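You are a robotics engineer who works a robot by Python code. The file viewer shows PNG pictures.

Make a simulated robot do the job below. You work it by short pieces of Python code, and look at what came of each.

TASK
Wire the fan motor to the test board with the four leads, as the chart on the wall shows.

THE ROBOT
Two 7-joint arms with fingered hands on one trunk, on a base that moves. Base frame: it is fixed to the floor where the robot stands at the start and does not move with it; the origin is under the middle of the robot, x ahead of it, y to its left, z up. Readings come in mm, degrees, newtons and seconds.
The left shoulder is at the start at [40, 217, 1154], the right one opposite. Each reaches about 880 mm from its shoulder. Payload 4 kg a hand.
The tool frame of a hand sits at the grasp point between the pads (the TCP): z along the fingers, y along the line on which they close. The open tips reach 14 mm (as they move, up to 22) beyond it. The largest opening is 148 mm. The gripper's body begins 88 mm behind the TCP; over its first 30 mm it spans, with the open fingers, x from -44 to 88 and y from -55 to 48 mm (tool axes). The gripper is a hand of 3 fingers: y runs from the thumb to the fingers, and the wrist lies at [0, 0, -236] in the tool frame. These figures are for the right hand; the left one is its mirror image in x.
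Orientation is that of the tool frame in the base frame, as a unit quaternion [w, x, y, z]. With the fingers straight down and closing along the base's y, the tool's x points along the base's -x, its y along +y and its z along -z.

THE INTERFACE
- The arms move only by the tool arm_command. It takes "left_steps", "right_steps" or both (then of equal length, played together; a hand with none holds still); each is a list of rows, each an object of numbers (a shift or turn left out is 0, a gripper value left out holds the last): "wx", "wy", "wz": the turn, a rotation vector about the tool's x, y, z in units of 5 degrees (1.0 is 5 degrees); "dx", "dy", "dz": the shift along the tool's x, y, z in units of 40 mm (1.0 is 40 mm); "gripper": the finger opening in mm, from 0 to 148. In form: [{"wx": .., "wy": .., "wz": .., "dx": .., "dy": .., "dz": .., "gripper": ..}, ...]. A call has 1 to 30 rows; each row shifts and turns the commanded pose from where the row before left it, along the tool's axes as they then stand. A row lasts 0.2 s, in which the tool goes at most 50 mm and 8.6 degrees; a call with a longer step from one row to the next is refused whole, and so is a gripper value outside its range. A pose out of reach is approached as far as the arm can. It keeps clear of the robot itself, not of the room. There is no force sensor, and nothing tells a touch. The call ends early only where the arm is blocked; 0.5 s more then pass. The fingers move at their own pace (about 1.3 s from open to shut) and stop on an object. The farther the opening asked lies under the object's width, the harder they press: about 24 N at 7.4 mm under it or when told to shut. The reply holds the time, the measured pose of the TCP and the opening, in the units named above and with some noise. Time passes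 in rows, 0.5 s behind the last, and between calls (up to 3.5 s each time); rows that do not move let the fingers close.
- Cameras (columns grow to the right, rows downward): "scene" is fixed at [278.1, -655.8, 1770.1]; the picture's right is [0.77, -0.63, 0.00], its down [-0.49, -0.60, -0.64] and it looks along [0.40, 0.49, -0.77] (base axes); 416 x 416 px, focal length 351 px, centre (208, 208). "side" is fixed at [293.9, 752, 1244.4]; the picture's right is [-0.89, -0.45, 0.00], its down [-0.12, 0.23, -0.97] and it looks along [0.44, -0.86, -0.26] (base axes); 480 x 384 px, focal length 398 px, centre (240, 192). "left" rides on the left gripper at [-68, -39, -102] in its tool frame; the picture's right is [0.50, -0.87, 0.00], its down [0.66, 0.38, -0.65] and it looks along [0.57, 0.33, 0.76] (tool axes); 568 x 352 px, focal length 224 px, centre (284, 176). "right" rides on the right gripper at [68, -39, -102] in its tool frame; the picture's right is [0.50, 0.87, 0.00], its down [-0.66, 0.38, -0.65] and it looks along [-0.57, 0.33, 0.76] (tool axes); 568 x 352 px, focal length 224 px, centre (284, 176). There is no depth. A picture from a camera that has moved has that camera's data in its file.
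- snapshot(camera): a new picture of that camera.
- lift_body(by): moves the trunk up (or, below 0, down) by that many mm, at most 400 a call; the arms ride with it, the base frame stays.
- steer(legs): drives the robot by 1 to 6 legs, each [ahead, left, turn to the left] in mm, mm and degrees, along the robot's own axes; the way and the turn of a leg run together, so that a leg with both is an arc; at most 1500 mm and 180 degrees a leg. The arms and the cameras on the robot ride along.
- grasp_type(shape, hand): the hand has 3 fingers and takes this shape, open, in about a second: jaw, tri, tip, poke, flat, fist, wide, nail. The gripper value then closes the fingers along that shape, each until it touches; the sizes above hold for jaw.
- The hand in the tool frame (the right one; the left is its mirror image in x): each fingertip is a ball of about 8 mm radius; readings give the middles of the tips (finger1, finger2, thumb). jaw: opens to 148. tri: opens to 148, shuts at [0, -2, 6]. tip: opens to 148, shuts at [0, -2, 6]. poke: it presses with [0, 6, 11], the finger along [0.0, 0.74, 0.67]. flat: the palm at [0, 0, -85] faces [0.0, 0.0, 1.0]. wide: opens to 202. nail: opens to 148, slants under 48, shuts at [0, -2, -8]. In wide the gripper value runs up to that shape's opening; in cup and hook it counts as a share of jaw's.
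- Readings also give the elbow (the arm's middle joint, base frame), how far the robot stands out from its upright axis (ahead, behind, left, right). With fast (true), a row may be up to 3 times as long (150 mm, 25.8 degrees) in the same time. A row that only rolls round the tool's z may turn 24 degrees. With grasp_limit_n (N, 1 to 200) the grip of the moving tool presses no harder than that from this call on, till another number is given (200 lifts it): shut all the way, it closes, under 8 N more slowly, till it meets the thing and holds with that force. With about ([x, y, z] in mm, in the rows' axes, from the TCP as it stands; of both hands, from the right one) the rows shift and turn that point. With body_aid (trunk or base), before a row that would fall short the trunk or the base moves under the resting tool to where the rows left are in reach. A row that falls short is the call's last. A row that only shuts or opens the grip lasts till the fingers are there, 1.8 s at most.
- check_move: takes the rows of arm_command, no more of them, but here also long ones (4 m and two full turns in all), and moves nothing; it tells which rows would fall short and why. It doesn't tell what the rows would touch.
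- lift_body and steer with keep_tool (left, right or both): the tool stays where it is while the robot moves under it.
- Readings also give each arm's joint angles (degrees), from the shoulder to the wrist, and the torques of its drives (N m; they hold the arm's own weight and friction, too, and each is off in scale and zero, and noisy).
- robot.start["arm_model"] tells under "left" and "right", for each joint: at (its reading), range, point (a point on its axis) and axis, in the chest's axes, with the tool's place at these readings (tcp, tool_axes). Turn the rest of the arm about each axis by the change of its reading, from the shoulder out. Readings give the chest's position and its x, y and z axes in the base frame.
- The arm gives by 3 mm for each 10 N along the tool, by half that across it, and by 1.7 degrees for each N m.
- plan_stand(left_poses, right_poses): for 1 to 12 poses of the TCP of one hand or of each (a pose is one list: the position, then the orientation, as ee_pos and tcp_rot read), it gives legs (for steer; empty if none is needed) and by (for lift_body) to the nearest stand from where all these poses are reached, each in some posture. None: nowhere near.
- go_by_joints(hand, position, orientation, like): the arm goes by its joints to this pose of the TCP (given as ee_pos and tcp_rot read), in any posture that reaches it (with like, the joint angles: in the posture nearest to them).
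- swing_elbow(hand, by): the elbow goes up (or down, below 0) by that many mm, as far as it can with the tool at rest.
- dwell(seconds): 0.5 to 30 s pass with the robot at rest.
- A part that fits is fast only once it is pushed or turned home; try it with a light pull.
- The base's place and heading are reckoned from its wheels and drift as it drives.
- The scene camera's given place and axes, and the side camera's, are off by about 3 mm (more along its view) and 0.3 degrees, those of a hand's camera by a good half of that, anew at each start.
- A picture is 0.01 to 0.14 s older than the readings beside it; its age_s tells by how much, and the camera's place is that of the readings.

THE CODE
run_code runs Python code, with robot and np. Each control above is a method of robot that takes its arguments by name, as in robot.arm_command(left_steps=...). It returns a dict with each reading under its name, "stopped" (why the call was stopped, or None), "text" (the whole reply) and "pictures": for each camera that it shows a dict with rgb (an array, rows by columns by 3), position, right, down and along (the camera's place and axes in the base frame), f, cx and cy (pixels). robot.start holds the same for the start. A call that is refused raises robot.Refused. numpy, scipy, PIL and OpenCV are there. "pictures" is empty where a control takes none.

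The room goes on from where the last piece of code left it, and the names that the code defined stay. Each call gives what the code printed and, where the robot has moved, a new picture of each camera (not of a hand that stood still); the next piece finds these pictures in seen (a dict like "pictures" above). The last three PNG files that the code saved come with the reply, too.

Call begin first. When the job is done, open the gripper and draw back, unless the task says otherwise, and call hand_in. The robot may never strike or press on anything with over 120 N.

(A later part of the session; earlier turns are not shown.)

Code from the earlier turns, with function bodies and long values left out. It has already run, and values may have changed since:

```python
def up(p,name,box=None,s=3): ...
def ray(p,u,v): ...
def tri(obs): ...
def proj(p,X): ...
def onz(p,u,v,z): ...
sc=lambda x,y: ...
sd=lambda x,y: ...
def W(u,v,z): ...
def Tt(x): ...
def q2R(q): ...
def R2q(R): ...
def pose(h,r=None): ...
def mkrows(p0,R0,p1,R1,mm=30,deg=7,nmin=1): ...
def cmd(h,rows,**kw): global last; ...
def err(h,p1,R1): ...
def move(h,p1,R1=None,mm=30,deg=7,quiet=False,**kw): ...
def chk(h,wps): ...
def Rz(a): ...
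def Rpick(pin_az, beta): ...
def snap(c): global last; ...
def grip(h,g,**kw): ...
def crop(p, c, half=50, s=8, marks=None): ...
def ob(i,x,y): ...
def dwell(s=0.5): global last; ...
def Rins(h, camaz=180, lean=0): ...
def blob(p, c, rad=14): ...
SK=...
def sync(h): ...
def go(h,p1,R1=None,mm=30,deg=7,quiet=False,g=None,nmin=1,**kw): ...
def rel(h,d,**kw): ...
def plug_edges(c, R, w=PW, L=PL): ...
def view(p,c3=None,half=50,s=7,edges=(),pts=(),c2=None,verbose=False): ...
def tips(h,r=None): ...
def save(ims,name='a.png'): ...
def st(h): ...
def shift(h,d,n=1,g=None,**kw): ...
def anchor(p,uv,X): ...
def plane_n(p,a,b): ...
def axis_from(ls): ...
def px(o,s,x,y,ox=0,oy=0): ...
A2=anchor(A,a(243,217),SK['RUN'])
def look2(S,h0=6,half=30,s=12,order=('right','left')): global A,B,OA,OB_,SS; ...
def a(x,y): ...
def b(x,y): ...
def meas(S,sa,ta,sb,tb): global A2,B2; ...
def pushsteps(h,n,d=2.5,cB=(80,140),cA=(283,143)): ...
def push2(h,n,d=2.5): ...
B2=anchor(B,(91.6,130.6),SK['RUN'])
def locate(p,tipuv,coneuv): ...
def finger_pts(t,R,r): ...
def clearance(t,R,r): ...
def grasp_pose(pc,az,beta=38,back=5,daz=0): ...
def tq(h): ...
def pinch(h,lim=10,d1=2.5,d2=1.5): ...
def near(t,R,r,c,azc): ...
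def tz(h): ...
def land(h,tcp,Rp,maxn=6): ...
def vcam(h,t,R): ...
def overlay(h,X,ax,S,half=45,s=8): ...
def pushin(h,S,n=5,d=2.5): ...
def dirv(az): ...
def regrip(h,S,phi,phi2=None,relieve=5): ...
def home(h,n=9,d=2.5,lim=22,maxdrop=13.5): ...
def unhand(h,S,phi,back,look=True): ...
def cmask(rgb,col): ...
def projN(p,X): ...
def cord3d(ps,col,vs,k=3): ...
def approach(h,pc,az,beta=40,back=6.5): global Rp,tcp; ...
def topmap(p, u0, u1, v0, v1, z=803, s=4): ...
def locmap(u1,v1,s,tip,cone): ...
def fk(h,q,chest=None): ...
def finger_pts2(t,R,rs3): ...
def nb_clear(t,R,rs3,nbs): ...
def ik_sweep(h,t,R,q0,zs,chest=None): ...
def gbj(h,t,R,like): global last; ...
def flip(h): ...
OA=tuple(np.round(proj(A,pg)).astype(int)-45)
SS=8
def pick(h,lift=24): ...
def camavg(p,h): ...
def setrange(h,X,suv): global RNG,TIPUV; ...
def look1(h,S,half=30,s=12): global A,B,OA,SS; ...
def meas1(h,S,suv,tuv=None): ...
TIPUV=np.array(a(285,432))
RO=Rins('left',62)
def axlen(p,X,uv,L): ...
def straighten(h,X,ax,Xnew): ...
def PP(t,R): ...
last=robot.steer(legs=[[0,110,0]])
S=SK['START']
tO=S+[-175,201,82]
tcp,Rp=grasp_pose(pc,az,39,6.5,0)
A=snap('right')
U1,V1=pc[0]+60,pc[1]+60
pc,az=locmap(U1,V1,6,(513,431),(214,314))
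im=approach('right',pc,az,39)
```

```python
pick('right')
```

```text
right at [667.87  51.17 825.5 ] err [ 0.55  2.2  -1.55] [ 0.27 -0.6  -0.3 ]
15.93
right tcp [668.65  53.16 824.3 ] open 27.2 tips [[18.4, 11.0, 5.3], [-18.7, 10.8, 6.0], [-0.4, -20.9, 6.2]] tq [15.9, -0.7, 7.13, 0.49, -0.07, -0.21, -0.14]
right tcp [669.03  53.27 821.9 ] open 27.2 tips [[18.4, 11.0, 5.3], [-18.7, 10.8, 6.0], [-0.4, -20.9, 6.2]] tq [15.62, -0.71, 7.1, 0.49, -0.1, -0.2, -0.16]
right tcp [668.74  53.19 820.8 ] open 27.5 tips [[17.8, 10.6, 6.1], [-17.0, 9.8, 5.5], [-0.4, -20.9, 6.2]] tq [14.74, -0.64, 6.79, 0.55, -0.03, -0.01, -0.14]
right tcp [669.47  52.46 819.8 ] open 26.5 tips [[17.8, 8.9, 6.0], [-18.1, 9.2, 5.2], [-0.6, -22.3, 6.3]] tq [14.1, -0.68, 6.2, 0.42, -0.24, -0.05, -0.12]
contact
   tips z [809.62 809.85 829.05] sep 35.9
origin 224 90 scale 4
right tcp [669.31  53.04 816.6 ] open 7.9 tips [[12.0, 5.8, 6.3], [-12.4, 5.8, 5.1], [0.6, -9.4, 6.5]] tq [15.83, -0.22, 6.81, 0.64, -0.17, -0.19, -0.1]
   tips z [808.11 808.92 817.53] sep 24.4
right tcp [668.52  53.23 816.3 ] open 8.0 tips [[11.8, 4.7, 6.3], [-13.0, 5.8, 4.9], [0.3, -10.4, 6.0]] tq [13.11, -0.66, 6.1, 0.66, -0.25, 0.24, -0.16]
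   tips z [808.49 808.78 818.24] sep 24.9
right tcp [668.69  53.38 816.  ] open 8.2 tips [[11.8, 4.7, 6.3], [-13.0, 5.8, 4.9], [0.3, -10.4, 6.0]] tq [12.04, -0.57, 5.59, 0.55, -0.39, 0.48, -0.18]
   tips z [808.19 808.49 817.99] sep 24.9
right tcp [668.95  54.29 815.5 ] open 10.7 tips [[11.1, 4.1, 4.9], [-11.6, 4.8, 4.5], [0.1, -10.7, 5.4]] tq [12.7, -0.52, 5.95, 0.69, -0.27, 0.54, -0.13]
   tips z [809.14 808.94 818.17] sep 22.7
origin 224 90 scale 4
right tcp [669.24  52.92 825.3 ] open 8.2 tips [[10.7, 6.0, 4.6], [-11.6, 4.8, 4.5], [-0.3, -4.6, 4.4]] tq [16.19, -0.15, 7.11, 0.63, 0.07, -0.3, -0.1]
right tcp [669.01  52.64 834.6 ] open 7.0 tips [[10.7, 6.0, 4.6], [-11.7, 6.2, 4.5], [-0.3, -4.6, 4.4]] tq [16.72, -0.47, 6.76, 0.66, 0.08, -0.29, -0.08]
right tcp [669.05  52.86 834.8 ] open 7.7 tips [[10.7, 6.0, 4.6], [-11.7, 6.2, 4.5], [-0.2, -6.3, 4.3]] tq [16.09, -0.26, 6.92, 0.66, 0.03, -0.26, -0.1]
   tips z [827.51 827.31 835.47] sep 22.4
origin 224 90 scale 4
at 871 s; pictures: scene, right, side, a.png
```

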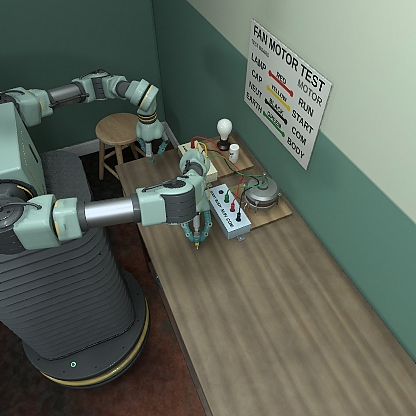

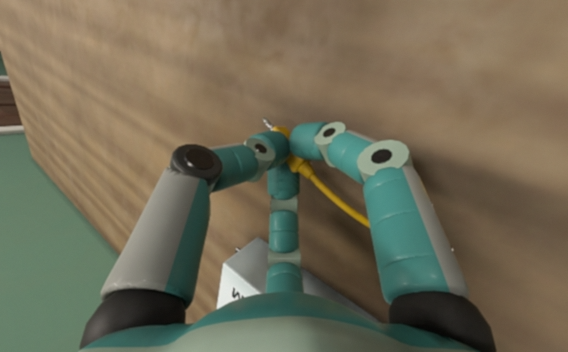

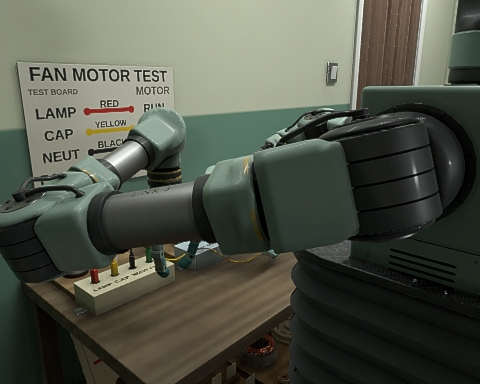

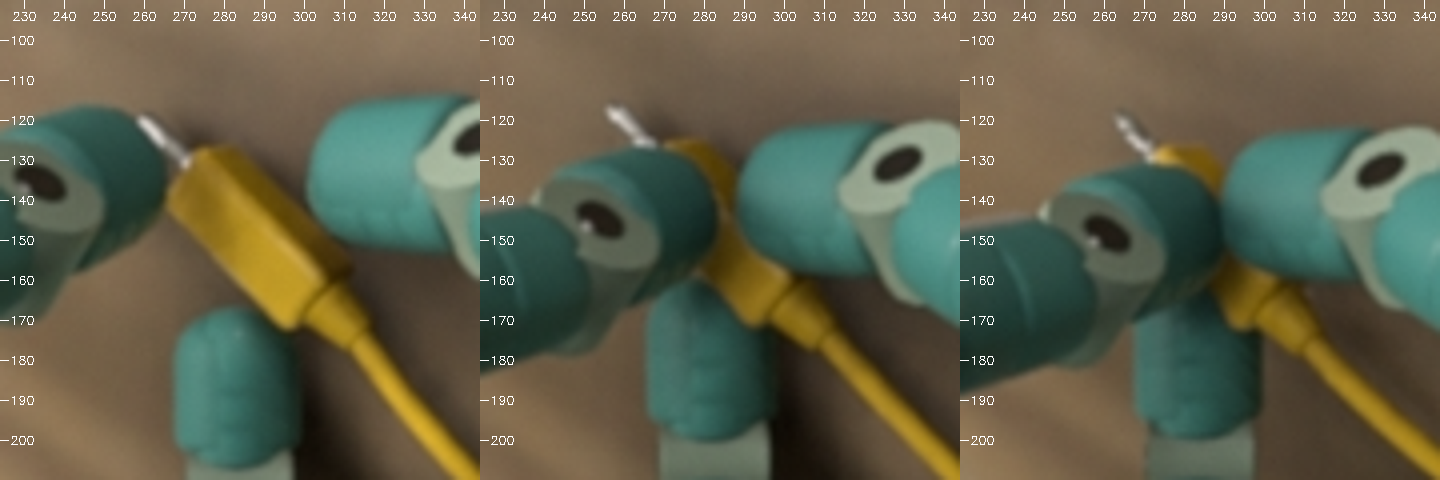

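```python
Rh=Rpick(184,-45)
wps=[([680,60,900],Rpick(245,25)),([700,85,950],Rpick(228,-5)),([735,120,985],Rpick(205,-28)),([785,170,1025],Rh),([850,195,1035],Rh),([850,245,1025],Rh)]
r=chk('right',wps)
if 'every row' in r['text']:
    for t,R in wps:move('right',t,R,mm=8,deg=4)
    dwell();st('right')
p=snap('scene');up(p['rgb'],'b.png',(150,110,300,300),5)
B=snap('left');up(B['rgb'],'c.png',(400,0,568,352),3)
```

```text
every row is in reach
right fingertips at the last pose, as now bent (base frame): [[893.0, 11.0, 1027.0], [889.0, -12.0, 1027.0], [883.0, 2.0, 1020.0]]
right at [680.15  60.94 902.6 ] err [-0.15 -0.94 -2.6 ] [0.09 0.3  0.44]
right at [699.19  84.5  948.9 ] err [0.81 0.5  1.1 ] [-0.15 -0.22 -0.06]
right at [735.08 120.07 984.3 ] err [-0.08 -0.07  0.7 ] [-0.1   0.04 -0.05]
right at [ 783.66  170.51 1027.2 ] err [ 1.34 -0.51 -2.2 ] [-0.05  0.06  0.19]
right at [ 851.16  194.13 1031.3 ] err [-1.16  0.87  3.7 ] [ 0.16 -0.01 -0.51]
right at [ 849.78  245.75 1025.5 ] err [ 0.22 -0.75 -0.5 ] [0.09 0.01 0.08]
right tcp [ 849.78  245.75 1025.5 ] open 7.6 tips [[11.3, 5.0, 4.1], [-11.7, 6.2, 4.5], [-0.2, -6.3, 4.3]] tq [16.21, 0.2, 9.14, 0.86, -0.67, -0.02, -0.08]
at 886 s; pictures: scene, right, side, b.png, c.png
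```

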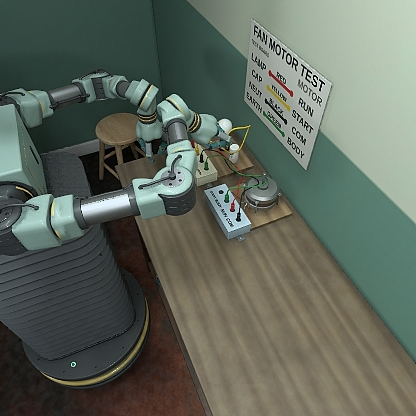

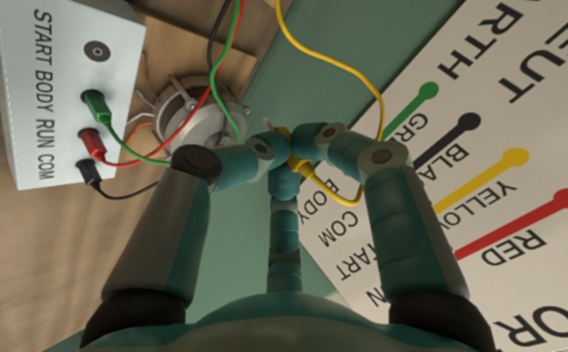

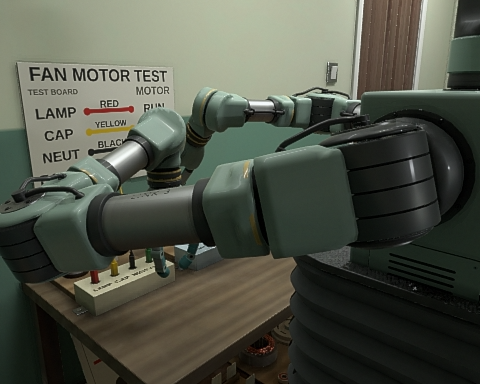

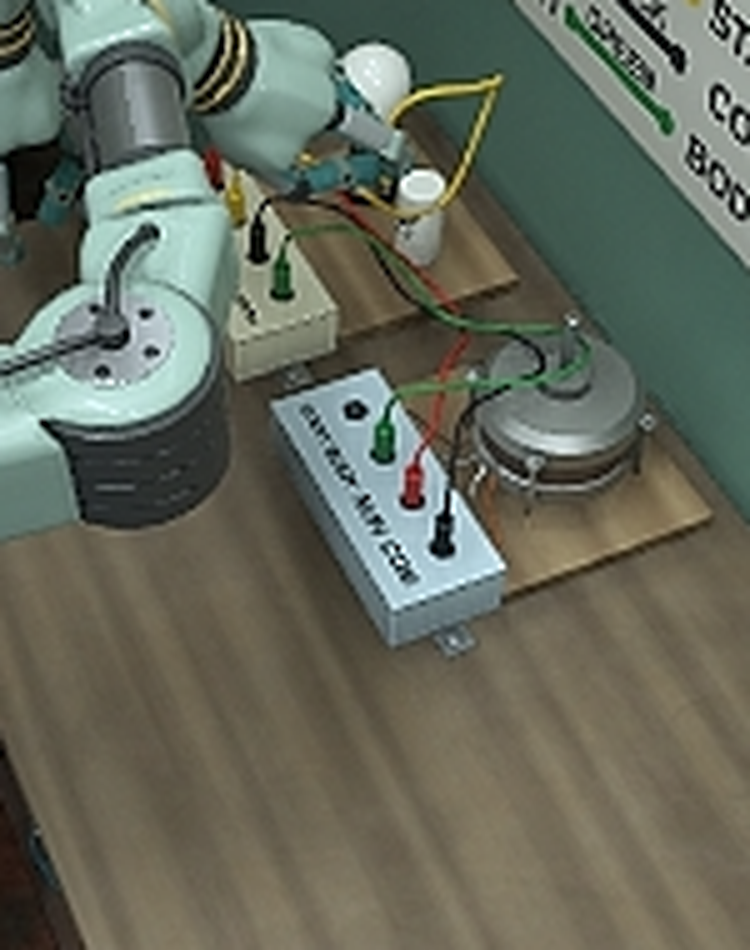

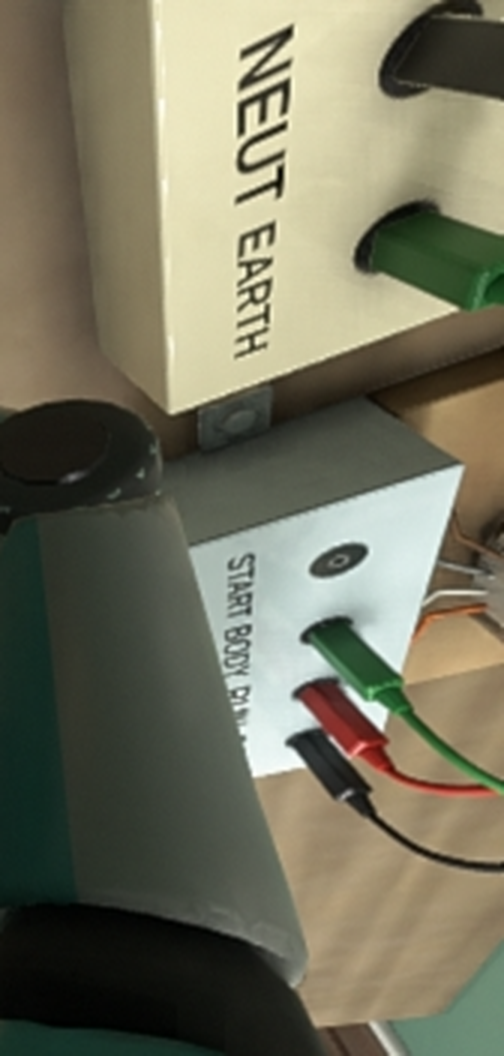

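```python
Rh=Rpick(182,-45)
move('right',[800,220,990],Rh,mm=8,deg=4)
move('right',[782,202,925],Rh,mm=8,deg=4)
tt=np.array([2,-17,34.])
move('right',S+[0,0,15]-Rh@tt,Rh,mm=6,deg=4)
look2(S,10,30,12,('right','left'));st('right')
```

```text
right at [799.46 220.61 990.8 ] err [ 0.54 -0.61 -0.8 ] [ 0.27 -0.27 -0.11]
right at [783.55 202.83 924.5 ] err [-1.55 -0.83  0.5 ] [-0.31 -0.14  0.37]
right at [808.12 191.15 893.2 ] err [-0.46  0.43  0.86] [ 0.    0.24 -0.09]
origin 228 83 scale 12
origin 485 164 scale 12
right tcp [808.09 191.25 893.5 ] open 7.6 tips [[11.3, 5.0, 4.1], [-11.7, 6.2, 4.5], [-0.2, -6.3, 4.3]] tq [15.34, -0.35, 8.95, 1.95, -0.69, -0.14, -0.07]
at 893 s; pictures: scene, right, side, a.png
```

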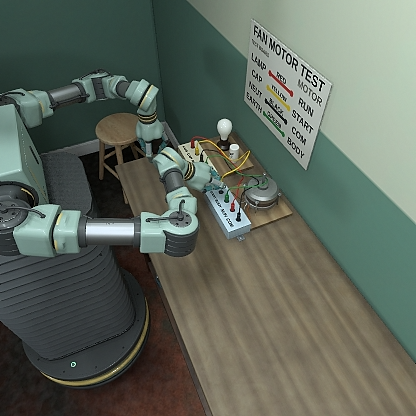

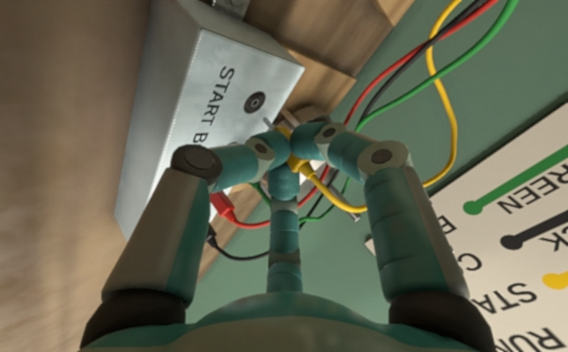

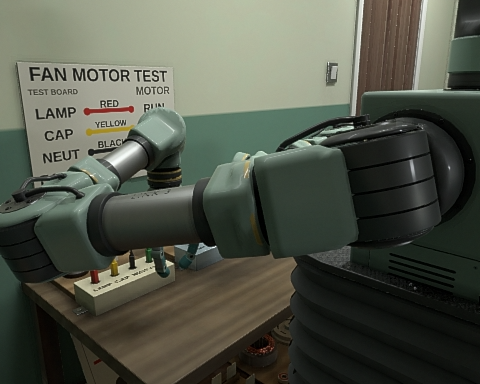

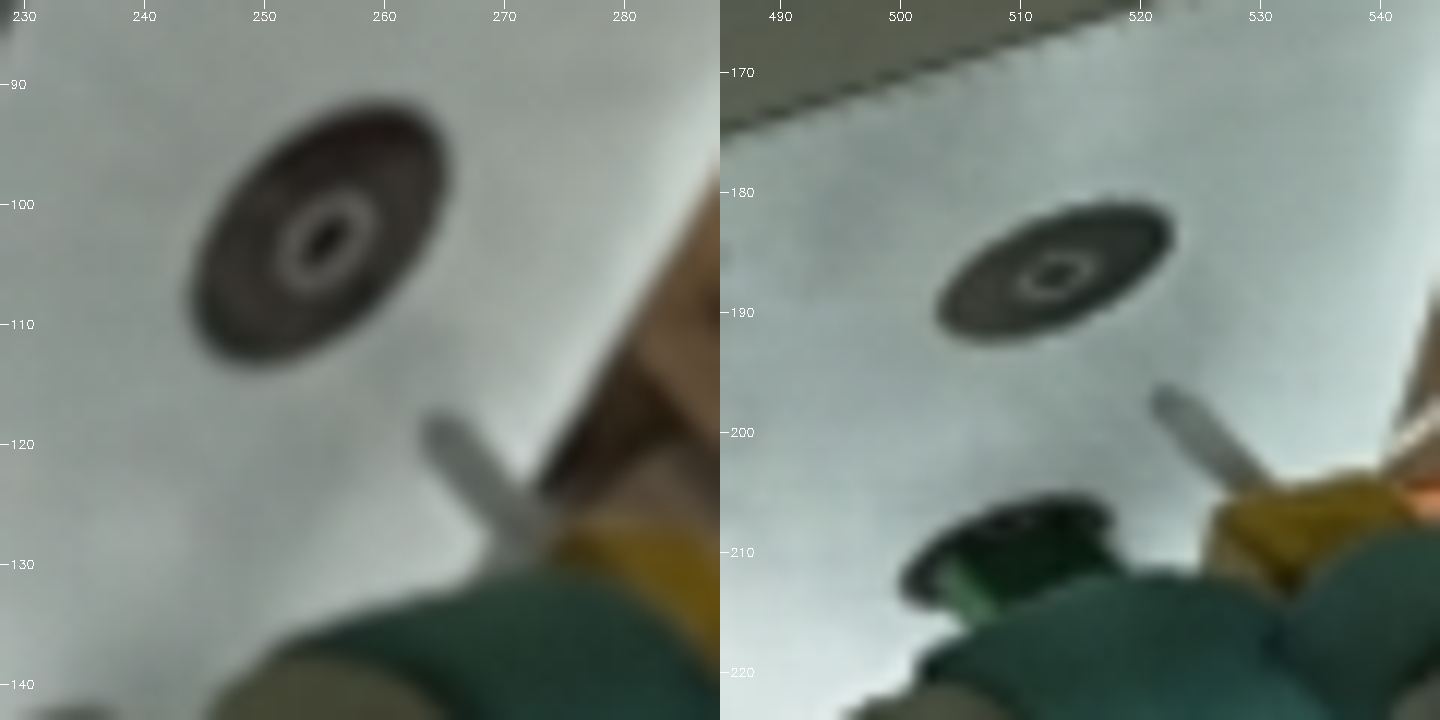

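```python
d=meas(S,(327,240),(435,422),(1057,275),(1160,394));X=S+d
ax,e=axis_from([(A2,a(435,422),a(535,545)),(B2,b(1160,394),b(1260,490))]);print(ax,e)
tt=setrange('right',X,a(327,240))
print(axlen(A2,X,(302,165.5),43))
straighten('right',X,[0.3*ax[0],0.3*ax[1],-1],S+[0,0,4.5])
look2(S,3,30,12,('right','left'));st('right')
```

```text
tip-socket [-0.26 -2.54 12.8 ] [0.1, 0.1]
[-0.01  0.06 -1.  ] [-0.  0.]
range 154.6179869137165 pix [264.35 118.3 ] tool tip [  1.66 -16.12  35.53] axis [ 0.06 -0.71  0.7 ]
[array([-0.5 ,  0.34, -0.8 ]), array([ 0.08,  0.01, -1.  ])]
right at [806.49 195.37 886.9 ] err [ 1.78 -0.94 -1.72] [-0.42  0.01  0.33]
origin 227 90 scale 12
origin 480 160 scale 12
right tcp [806.34 195.53 886.8 ] open 7.6 tips [[11.3, 5.0, 4.1], [-11.7, 6.2, 4.5], [-0.2, -6.3, 4.3]] tq [14.98, -0.24, 8.87, 1.9, -0.69, -0.14, -0.08]
at 895 s; pictures: scene, right, side, a.png
```

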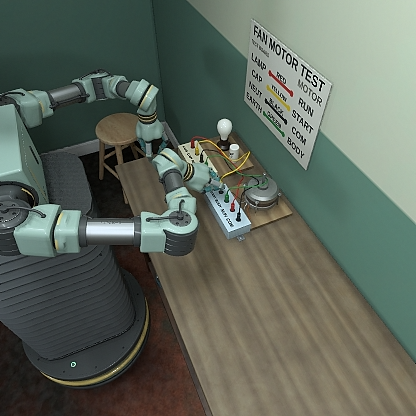

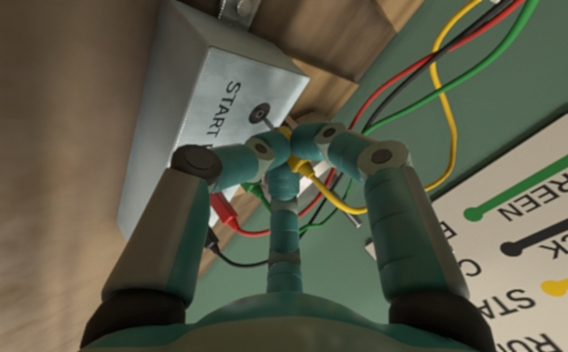

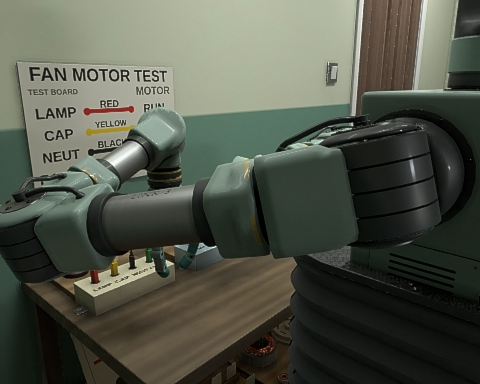

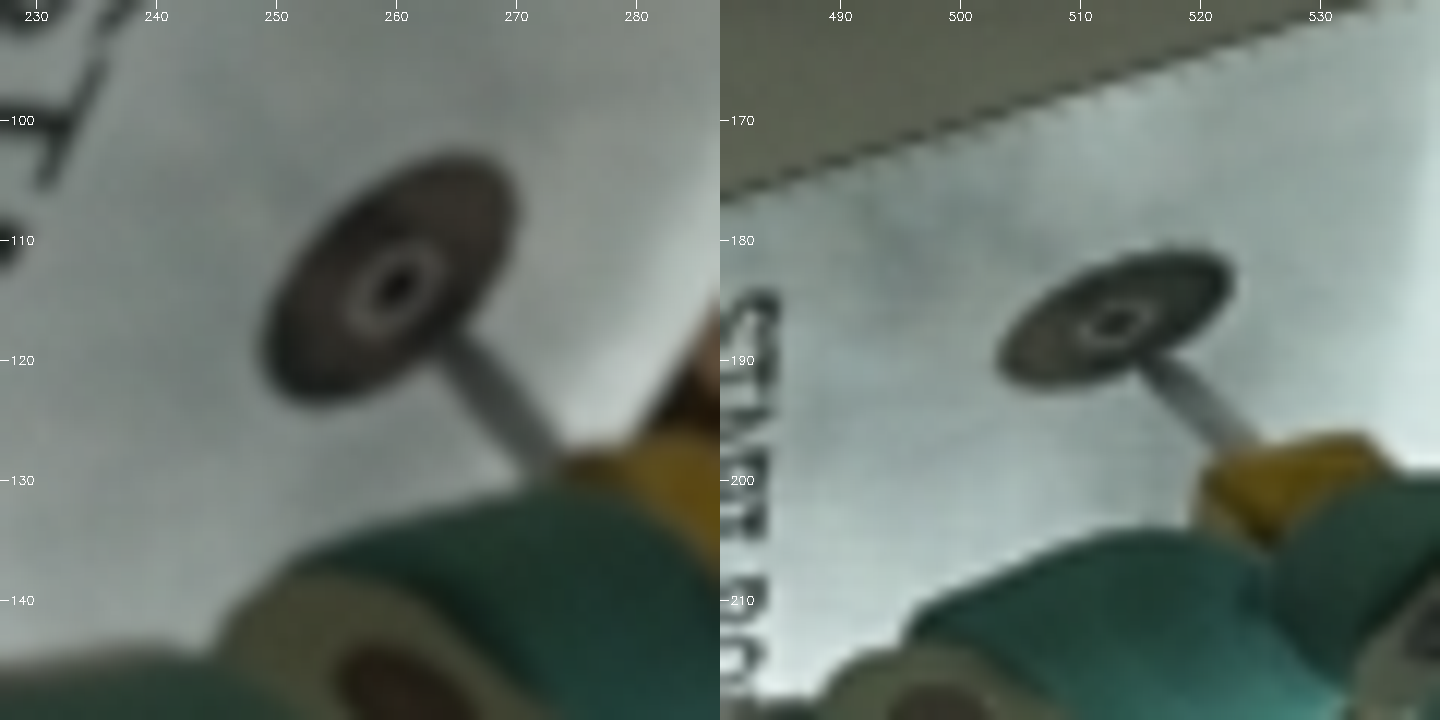

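```python
d1=meas1('right',S,(396,286))
tp=(TIPUV-OA)*SS
d2=meas(S,(396,286),tuple(tp),(1117,322),(1143,361))
d=(d1+d2)/2;print(d)
if np.hypot(*d[:2])<2.5:
    shift('right',[-d[0],-d[1],-1],1); shift('right',[0,0,-d[2]-1.5],3)
    look1('right',S);st('right')
```

```text
tip-socket [-1.15  0.84  5.63] tip pixel in crop [448.14 339.58]
tip-socket [-1.5   1.06  5.6 ] [0.2, 0.2]
[-1.32  0.95  5.62]
right tcp [806.64 194.47 885.1 ] open 7.6 tips [[11.3, 5.0, 4.1], [-11.7, 6.2, 4.5], [-0.2, -6.3, 4.3]] tq [14.64, 0.05, 8.87, 1.64, -0.77, -0.05, -0.14]
right tcp [807.71 195.09 877.2 ] open 7.6 tips [[11.1, 6.4, 4.9], [-11.7, 6.2, 4.5], [-0.2, -6.3, 4.3]] tq [14.85, -0.22, 8.04, 1.42, -0.45, -0.3, -0.13]
origin 234 90 scale 12
origin 484 163 scale 12
right tcp [807.91 195.15 877.3 ] open 7.6 tips [[11.1, 6.4, 4.9], [-11.7, 6.2, 4.5], [-0.2, -6.3, 4.3]] tq [14.53, -0.05, 8.36, 1.61, -0.6, -0.25, -0.1]
at 897 s; pictures: scene, right, side, a.png
```

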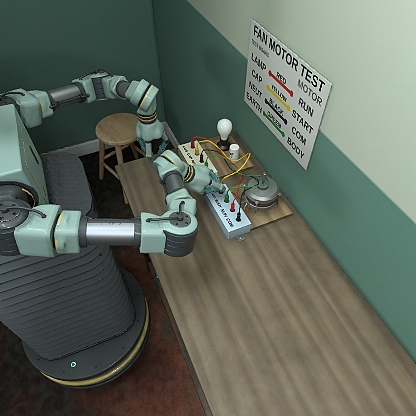

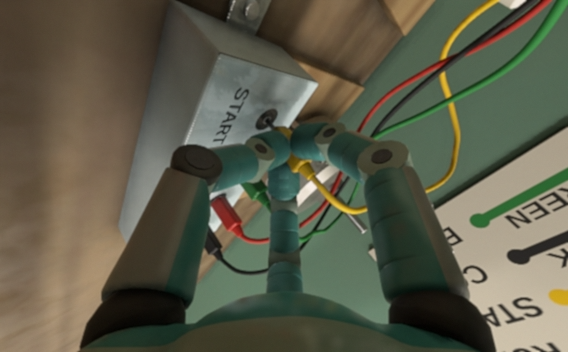

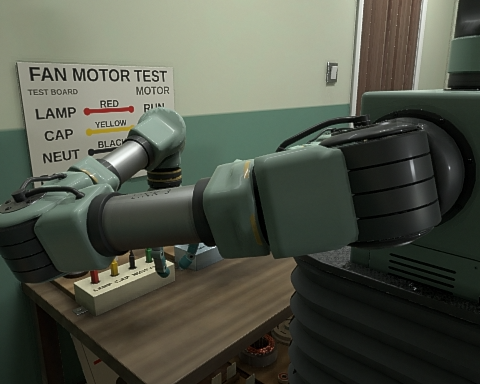

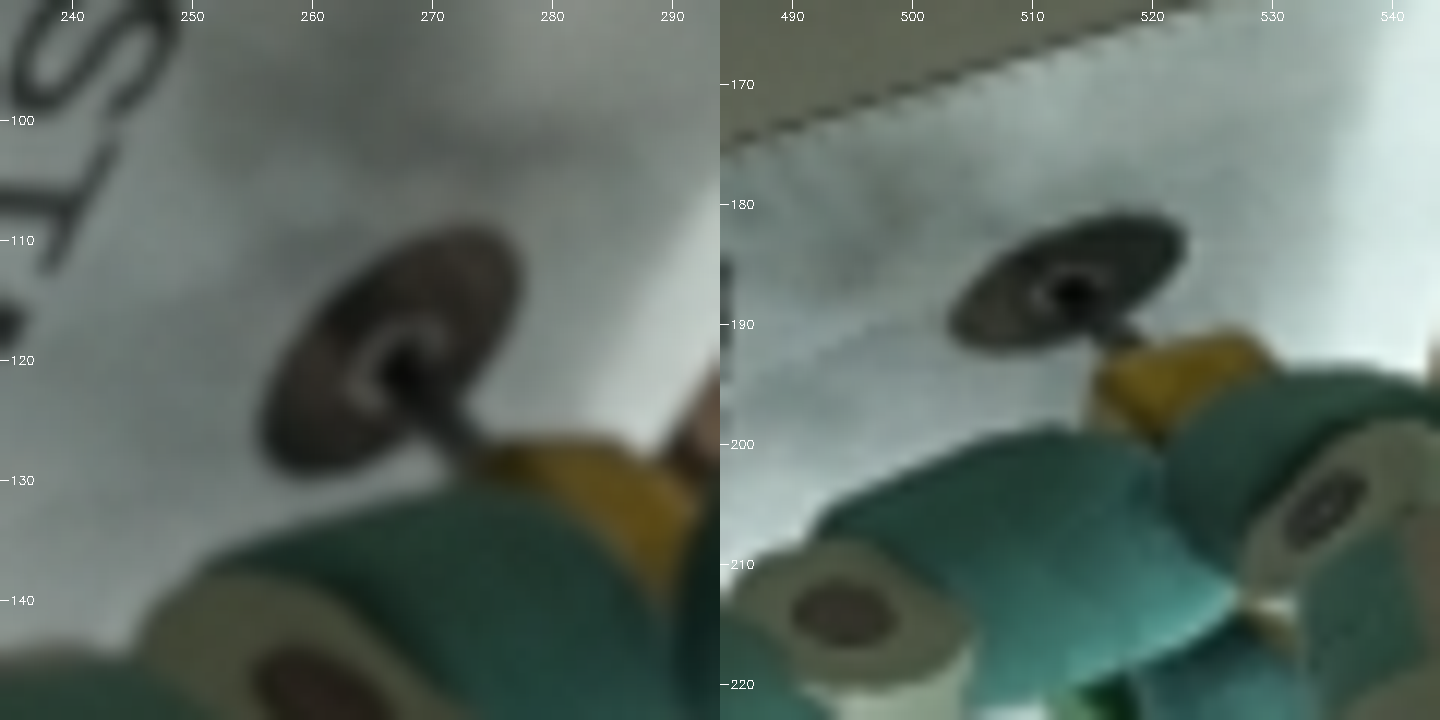

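```python
pushin('right',S,5);st('right')
```

```text
right tcp [808.9  193.87 876.4 ] open 7.6 tips [[11.1, 6.4, 4.9], [-11.7, 6.2, 4.5], [-0.2, -4.5, 3.5]] tq [13.23, -0.18, 7.31, 1.18, -0.34, -0.02, -0.12]
right tcp [808.72 193.41 873.5 ] open 7.6 tips [[11.1, 6.4, 4.9], [-11.7, 6.2, 4.5], [-0.2, -4.5, 3.5]] tq [13.27, 0.12, 7.46, 1.35, -0.33, -0.09, -0.13]
origin 244 105 scale 6
origin 481 160 scale 6
right tcp [808.51 193.03 872.2 ] open 7.7 tips [[11.1, 6.4, 4.9], [-11.7, 6.2, 4.5], [-0.2, -4.5, 3.5]] tq [12.56, -0.19, 6.74, 1.63, 0.17, -0.09, -0.05]
right tcp [809.14 193.74 871.9 ] open 7.2 tips [[11.5, 7.3, 4.7], [-11.7, 6.2, 4.5], [-0.2, -4.5, 3.5]] tq [11.26, -0.11, 5.87, 1.11, 0.28, 0.16, -0.15]
origin 244 105 scale 6
origin 481 160 scale 6
right tcp [809.29 195.03 868.6 ] open 7.6 tips [[11.5, 7.3, 4.7], [-11.9, 6.6, 5.1], [-0.1, -3.7, 4.3]] tq [10.17, -0.06, 5.07, 1.06, 0.67, 0.31, -0.02]
origin 244 105 scale 6
origin 480 159 scale 6
right tcp [809.29 195.03 868.6 ] open 7.6 tips [[11.5, 7.3, 4.7], [-11.9, 6.6, 5.1], [-0.1, -3.7, 4.3]] tq [10.17, -0.06, 5.07, 1.06, 0.67, 0.31, -0.02]
at 901 s; pictures: scene, right, side, a.png
```

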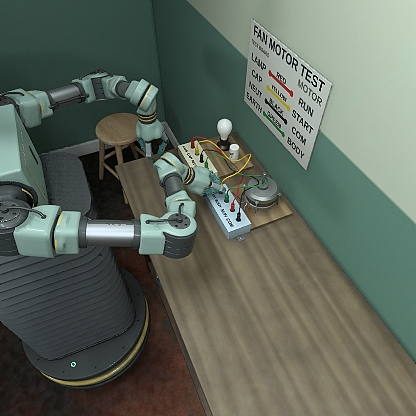

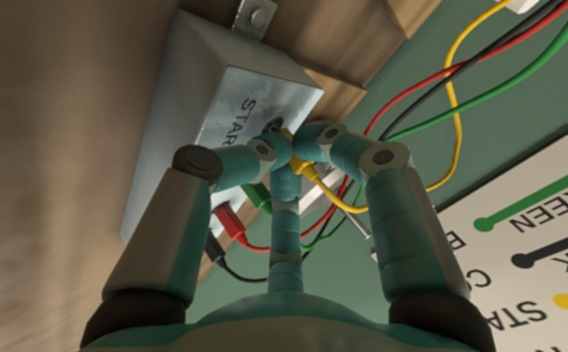

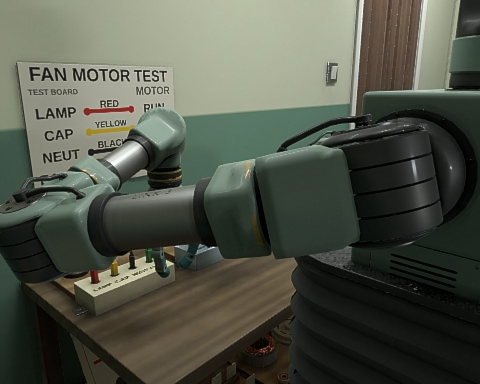

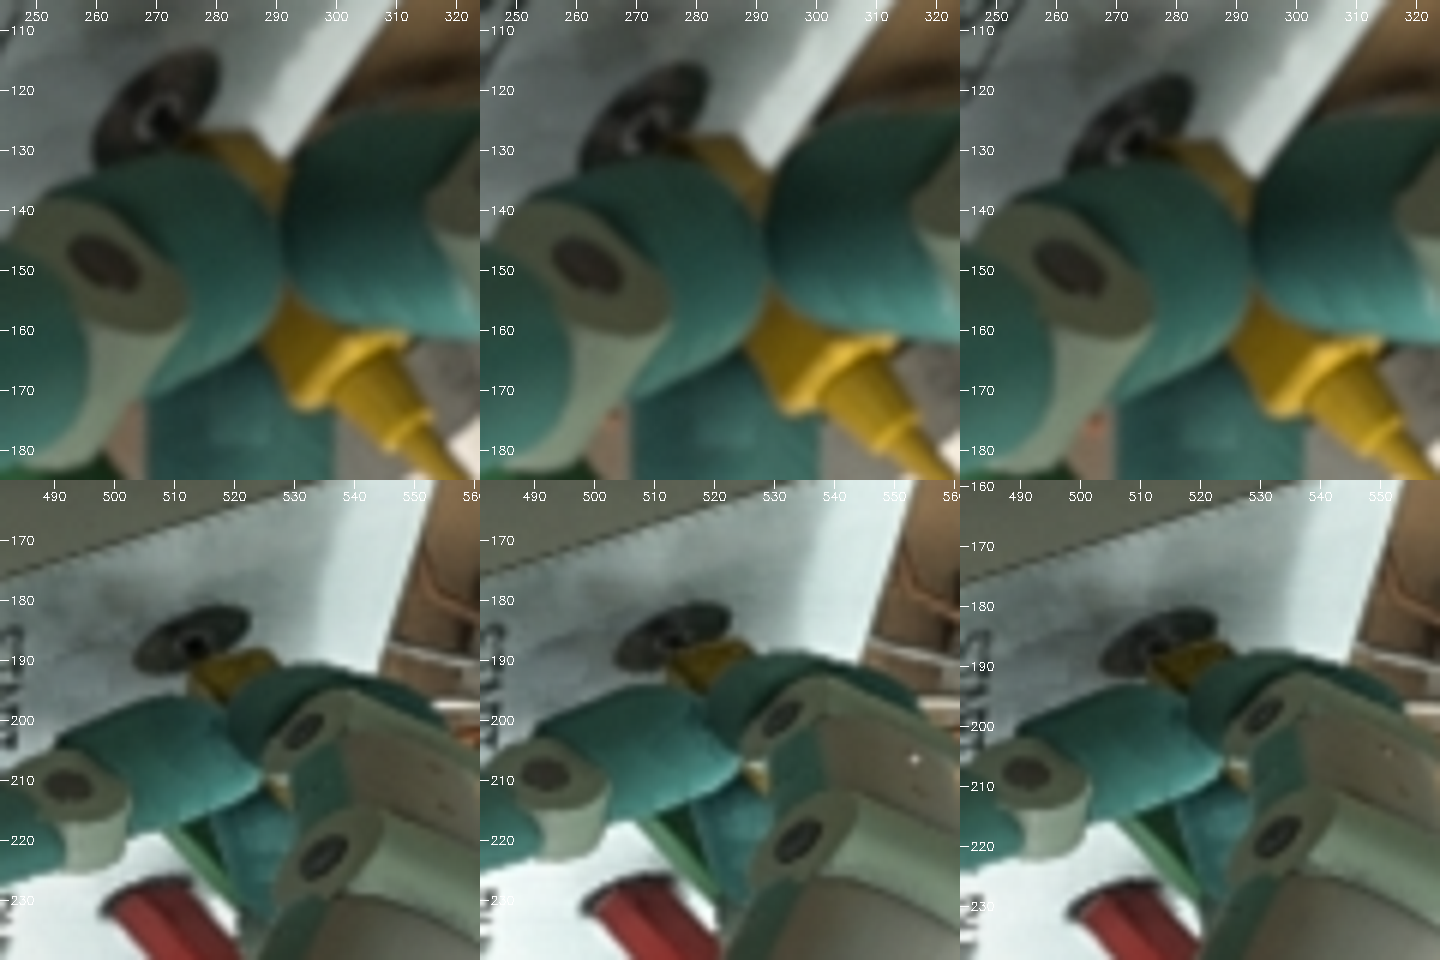

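```python
regrip('right',S,182)
```

```text
right tcp [808.03 194.35 871.  ] open 7.6 tips [[11.5, 7.3, 4.7], [-11.9, 6.6, 5.1], [-0.2, -6.0, 4.3]] tq [13.72, 0.02, 7.65, 1.88, -0.08, -0.08, -0.01]
right open 13.4 [[14.5, 8.8, 6.2], [-12.7, 6.5, 6.6], [-0.2, -7.8, 3.8]]
right tcp [805.34 192.85 879.2 ] open 13.7 tips [[13.6, 8.0, 4.9], [-11.6, 5.9, 5.7], [-0.2, -7.8, 3.8]] tq [15.41, -0.14, 9.18, 1.89, -0.68, -0.02, -0.12]
right open 31.1 [[19.9, 11.6, 5.5], [-20.4, 12.3, 5.5], [-0.7, -22.4, 4.4]]
right at [815.7  193.74 884.8 ] err [-0.09  0.12  2.2 ] [-0.12 -0.01 -0.16]
right at [816.97 195.46 882.2 ] err [ 0.63 -1.53 -1.2 ] [-0.09  0.07  0.22]
right at [819.12 191.6  876.8 ] err [-1.52  2.33 -0.8 ] [-0.09  0.07  0.22]
origin 239 100 scale 8
at 910 s; pictures: scene, right, side, b.png, a.png
```

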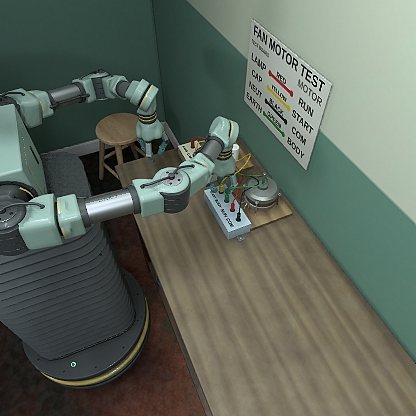

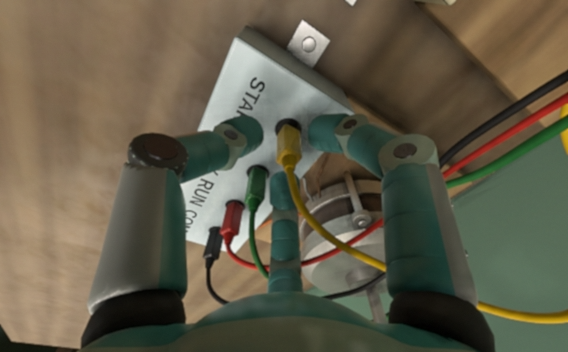

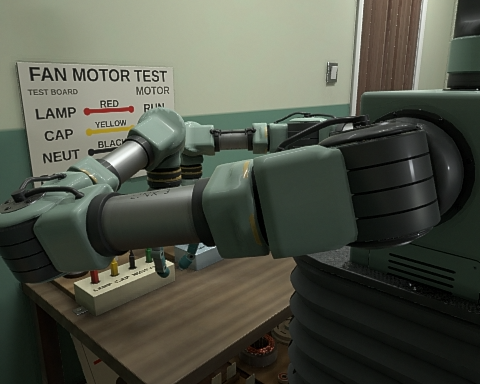

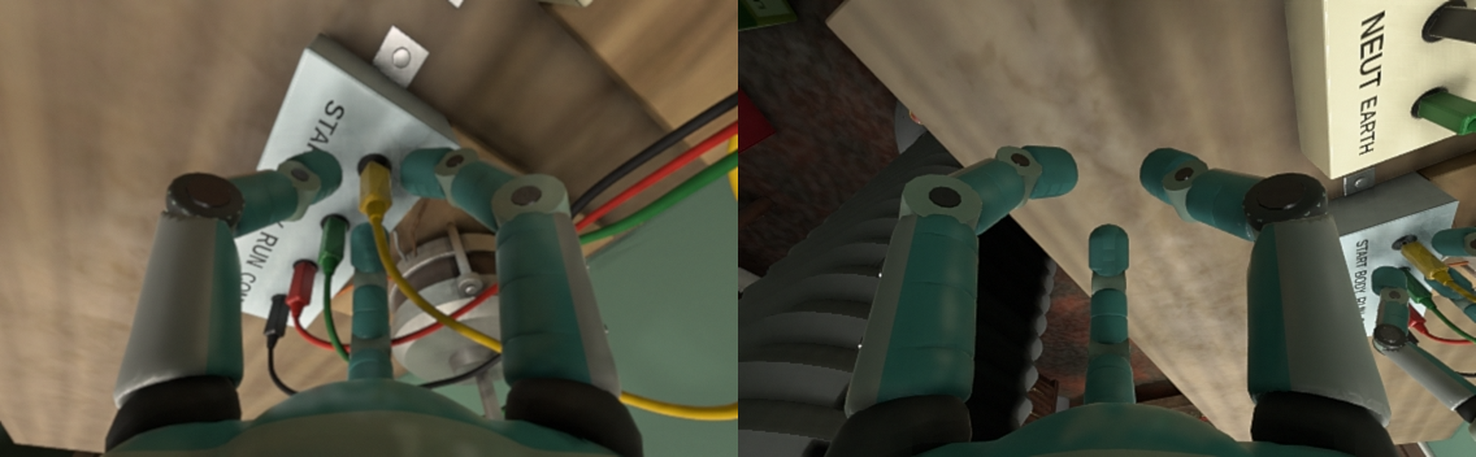

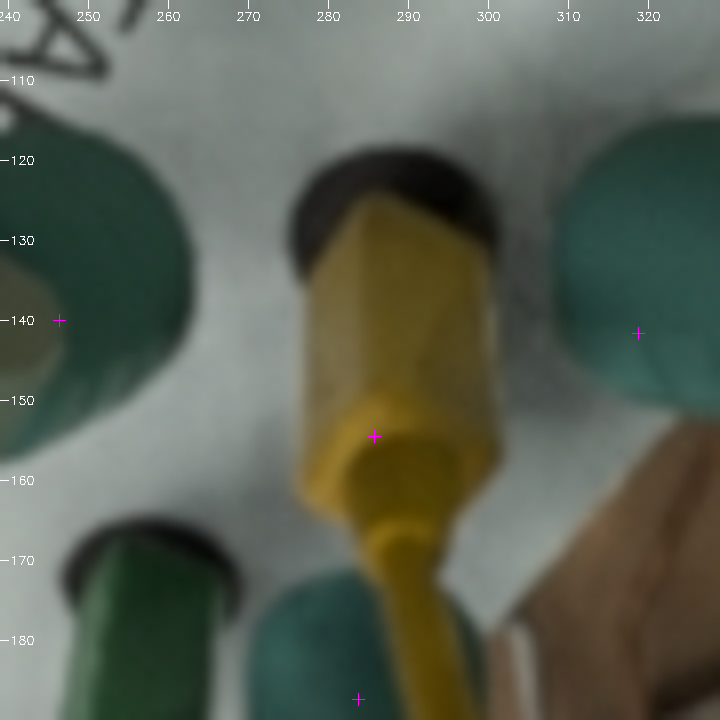

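```python
shift('right',[-0.3,2.2,-1],1);dwell()
back=home('right',11,maxdrop=14);print(back)
```

```text
right tcp [819.32 195.61 874.7 ] open 31.2 tips [[19.9, 11.6, 5.5], [-20.4, 12.3, 5.5], [0.1, -23.6, 6.3]] tq [18.52, -0.68, 6.54, 1.42, 0.06, 0.02, -0.04]
right tcp [818.88 195.7  874.5 ] open 10.6 tips [[11.4, 5.5, 6.2], [-11.7, 4.9, 5.2], [-0.4, -9.4, 4.0]] tq [19.69, -0.22, 7.35, 1.44, 0.15, -0.02, -0.12]
travel,torque drop [(0.5, 3.3), (1.0, 5.2), (1.5, 7.4), (6.1, 7.1), (6.2, 8.1), (6.5, 9.2), (7.8, 11.0), (7.6, 12.8), (8.9, 14.7)]
right tcp [817.53 196.04 865.6 ] open 10.8 tips [[9.6, 4.6, 4.3], [-12.1, 4.6, 5.0], [-0.6, -7.8, 4.0]] tq [5.01, -1.34, 1.22, 0.84, 0.14, 0.59, -0.11]
13.6
at 920 s; pictures: scene, right, side, a.png
```

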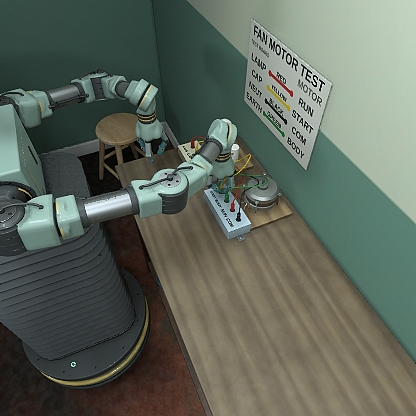

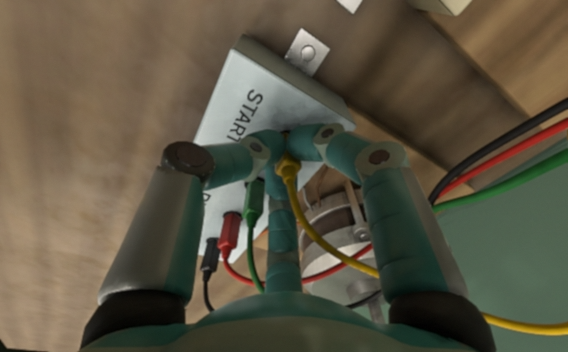

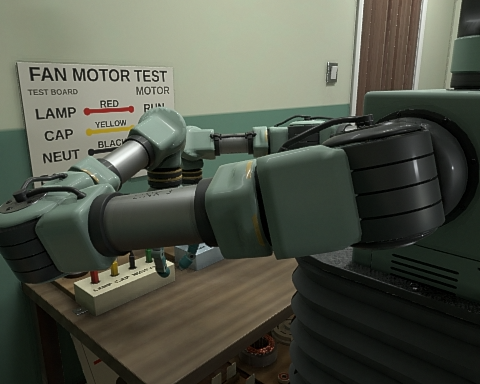

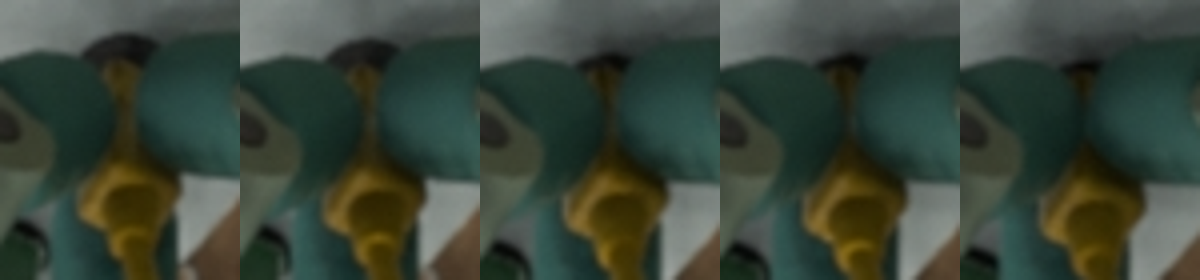

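```python
unhand('right',S,182,back-1)
```

```text
right tcp [818.83 195.16 867.1 ] open 10.7 tips [[10.6, 3.7, 5.1], [-12.1, 4.6, 5.0], [-0.6, -7.8, 4.0]] tq [15.34, -0.34, 5.05, 1.74, 0.14, 0.25, -0.03]
right open 32.4 [[19.1, 12.5, 5.1], [-21.1, 11.9, 5.4], [0.7, -24.1, 6.4]]
right tcp [819.5  196.08 872.7 ] open 32.4 tips [[19.1, 12.5, 5.1], [-21.1, 11.9, 5.4], [0.7, -24.1, 6.4]] tq [18.33, -0.8, 6.55, 1.37, 0.08, 0.04, -0.14]
right at [814.54 192.68 890.6 ] err [ 1.06  1.18 -1.6 ] [-0.12 -0.09 -0.12]
right at [800.33 192.56 883.8 ] err [1.28 0.81 1.2 ] [ 0.15  0.   -0.11]
origin 230 83 scale 8
origin 470 151 scale 8
at 928 s; pictures: scene, right, side, a.png
```

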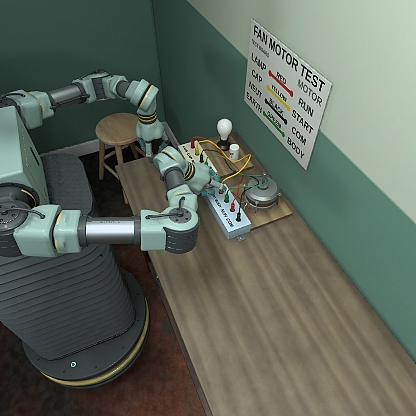

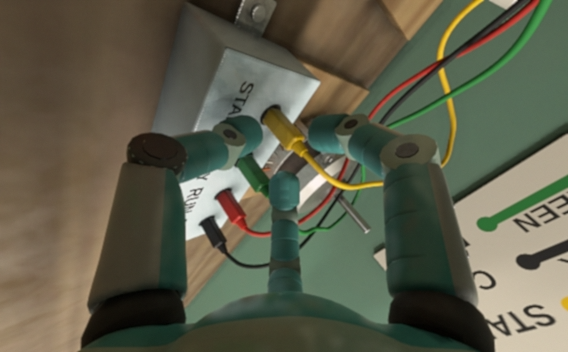

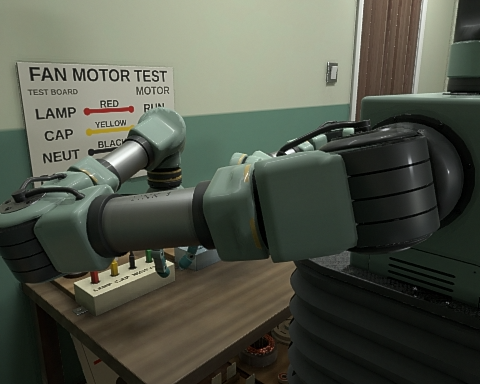

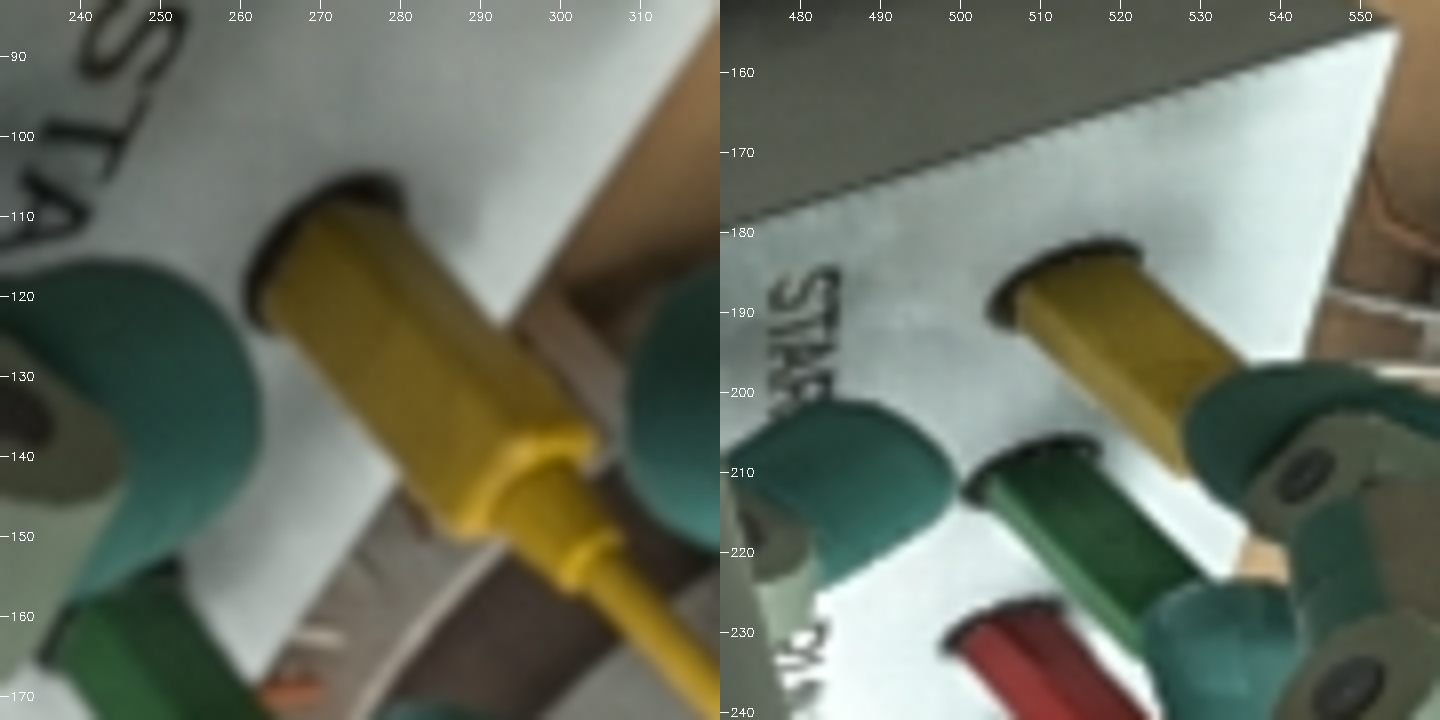

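```python
t,R=pose('right')
move('right',t+dirv(180)*35+[0,0,12],R,mm=8)
move('right',t+dirv(180)*85+[0,-15,40],R,mm=10)
Rr=Rpick(205,-42);Rl=Rpick(152,-42)
tr=np.array([725,105,875.]);tl=np.array([720,410,875.])
for h,t,R in(('right',tr,Rr),('left',tl,Rl)):
    c=vcam(h,t,R);print(h,c['position'],[(k,proj(c,v).round(0)) for k,v in SK.items()],clearance(t,R,60))
r=chk('right',[(tr,Rr)]);r=chk('left',[([650,400,930],Rpick(90,0)),([670,410,920],Rpick(152,-10)),(tl,Rl)])
```

```text
right at [765.09 193.9  896.  ] err [ 0.21 -1.24 -0.2 ] [0. 0. 0.]
right at [716.54 177.48 924.1 ] err [-1.24  0.18 -0.3 ] [0. 0. 0.]
right [608.11 124.97 925.14] [('START', array([371.,  93.])), ('BODY', array([334., 127.])), ('RUN', array([300., 158.])), ('COM', array([269., 186.])), ('LAMP', array([ 683., -194.])), ('CAP', array([ 615., -131.])), ('NEUT', array([554., -75.])), ('EARTH', array([500., -25.]))] (np.float64(39.5), 1, np.float64(0.0), 0)
left [602.23 396.17 925.14] [('START', array([87.,  1.])), ('BODY', array([ 42., -38.])), ('RUN', array([ -6., -80.])), ('COM', array([ -57., -125.])), ('LAMP', array([306., 193.])), ('CAP', array([273., 165.])), ('NEUT', array([239., 134.])), ('EARTH', array([203., 103.]))] (np.float64(39.5), 0, np.float64(0.0), 1)
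every row is in reach
right fingertips at the last pose, as now bent (base frame): [[734.0, -76.0, 880.0], [741.0, -117.0, 879.0], [712.0, -100.0, 855.0]]
every row is in reach
left fingertips at the last pose, as now bent (base frame): [[799.0, 170.0, 879.0], [828.0, 200.0, 879.0], [795.0, 203.0, 855.0]]
at 932 s; pictures: scene, right, side
```

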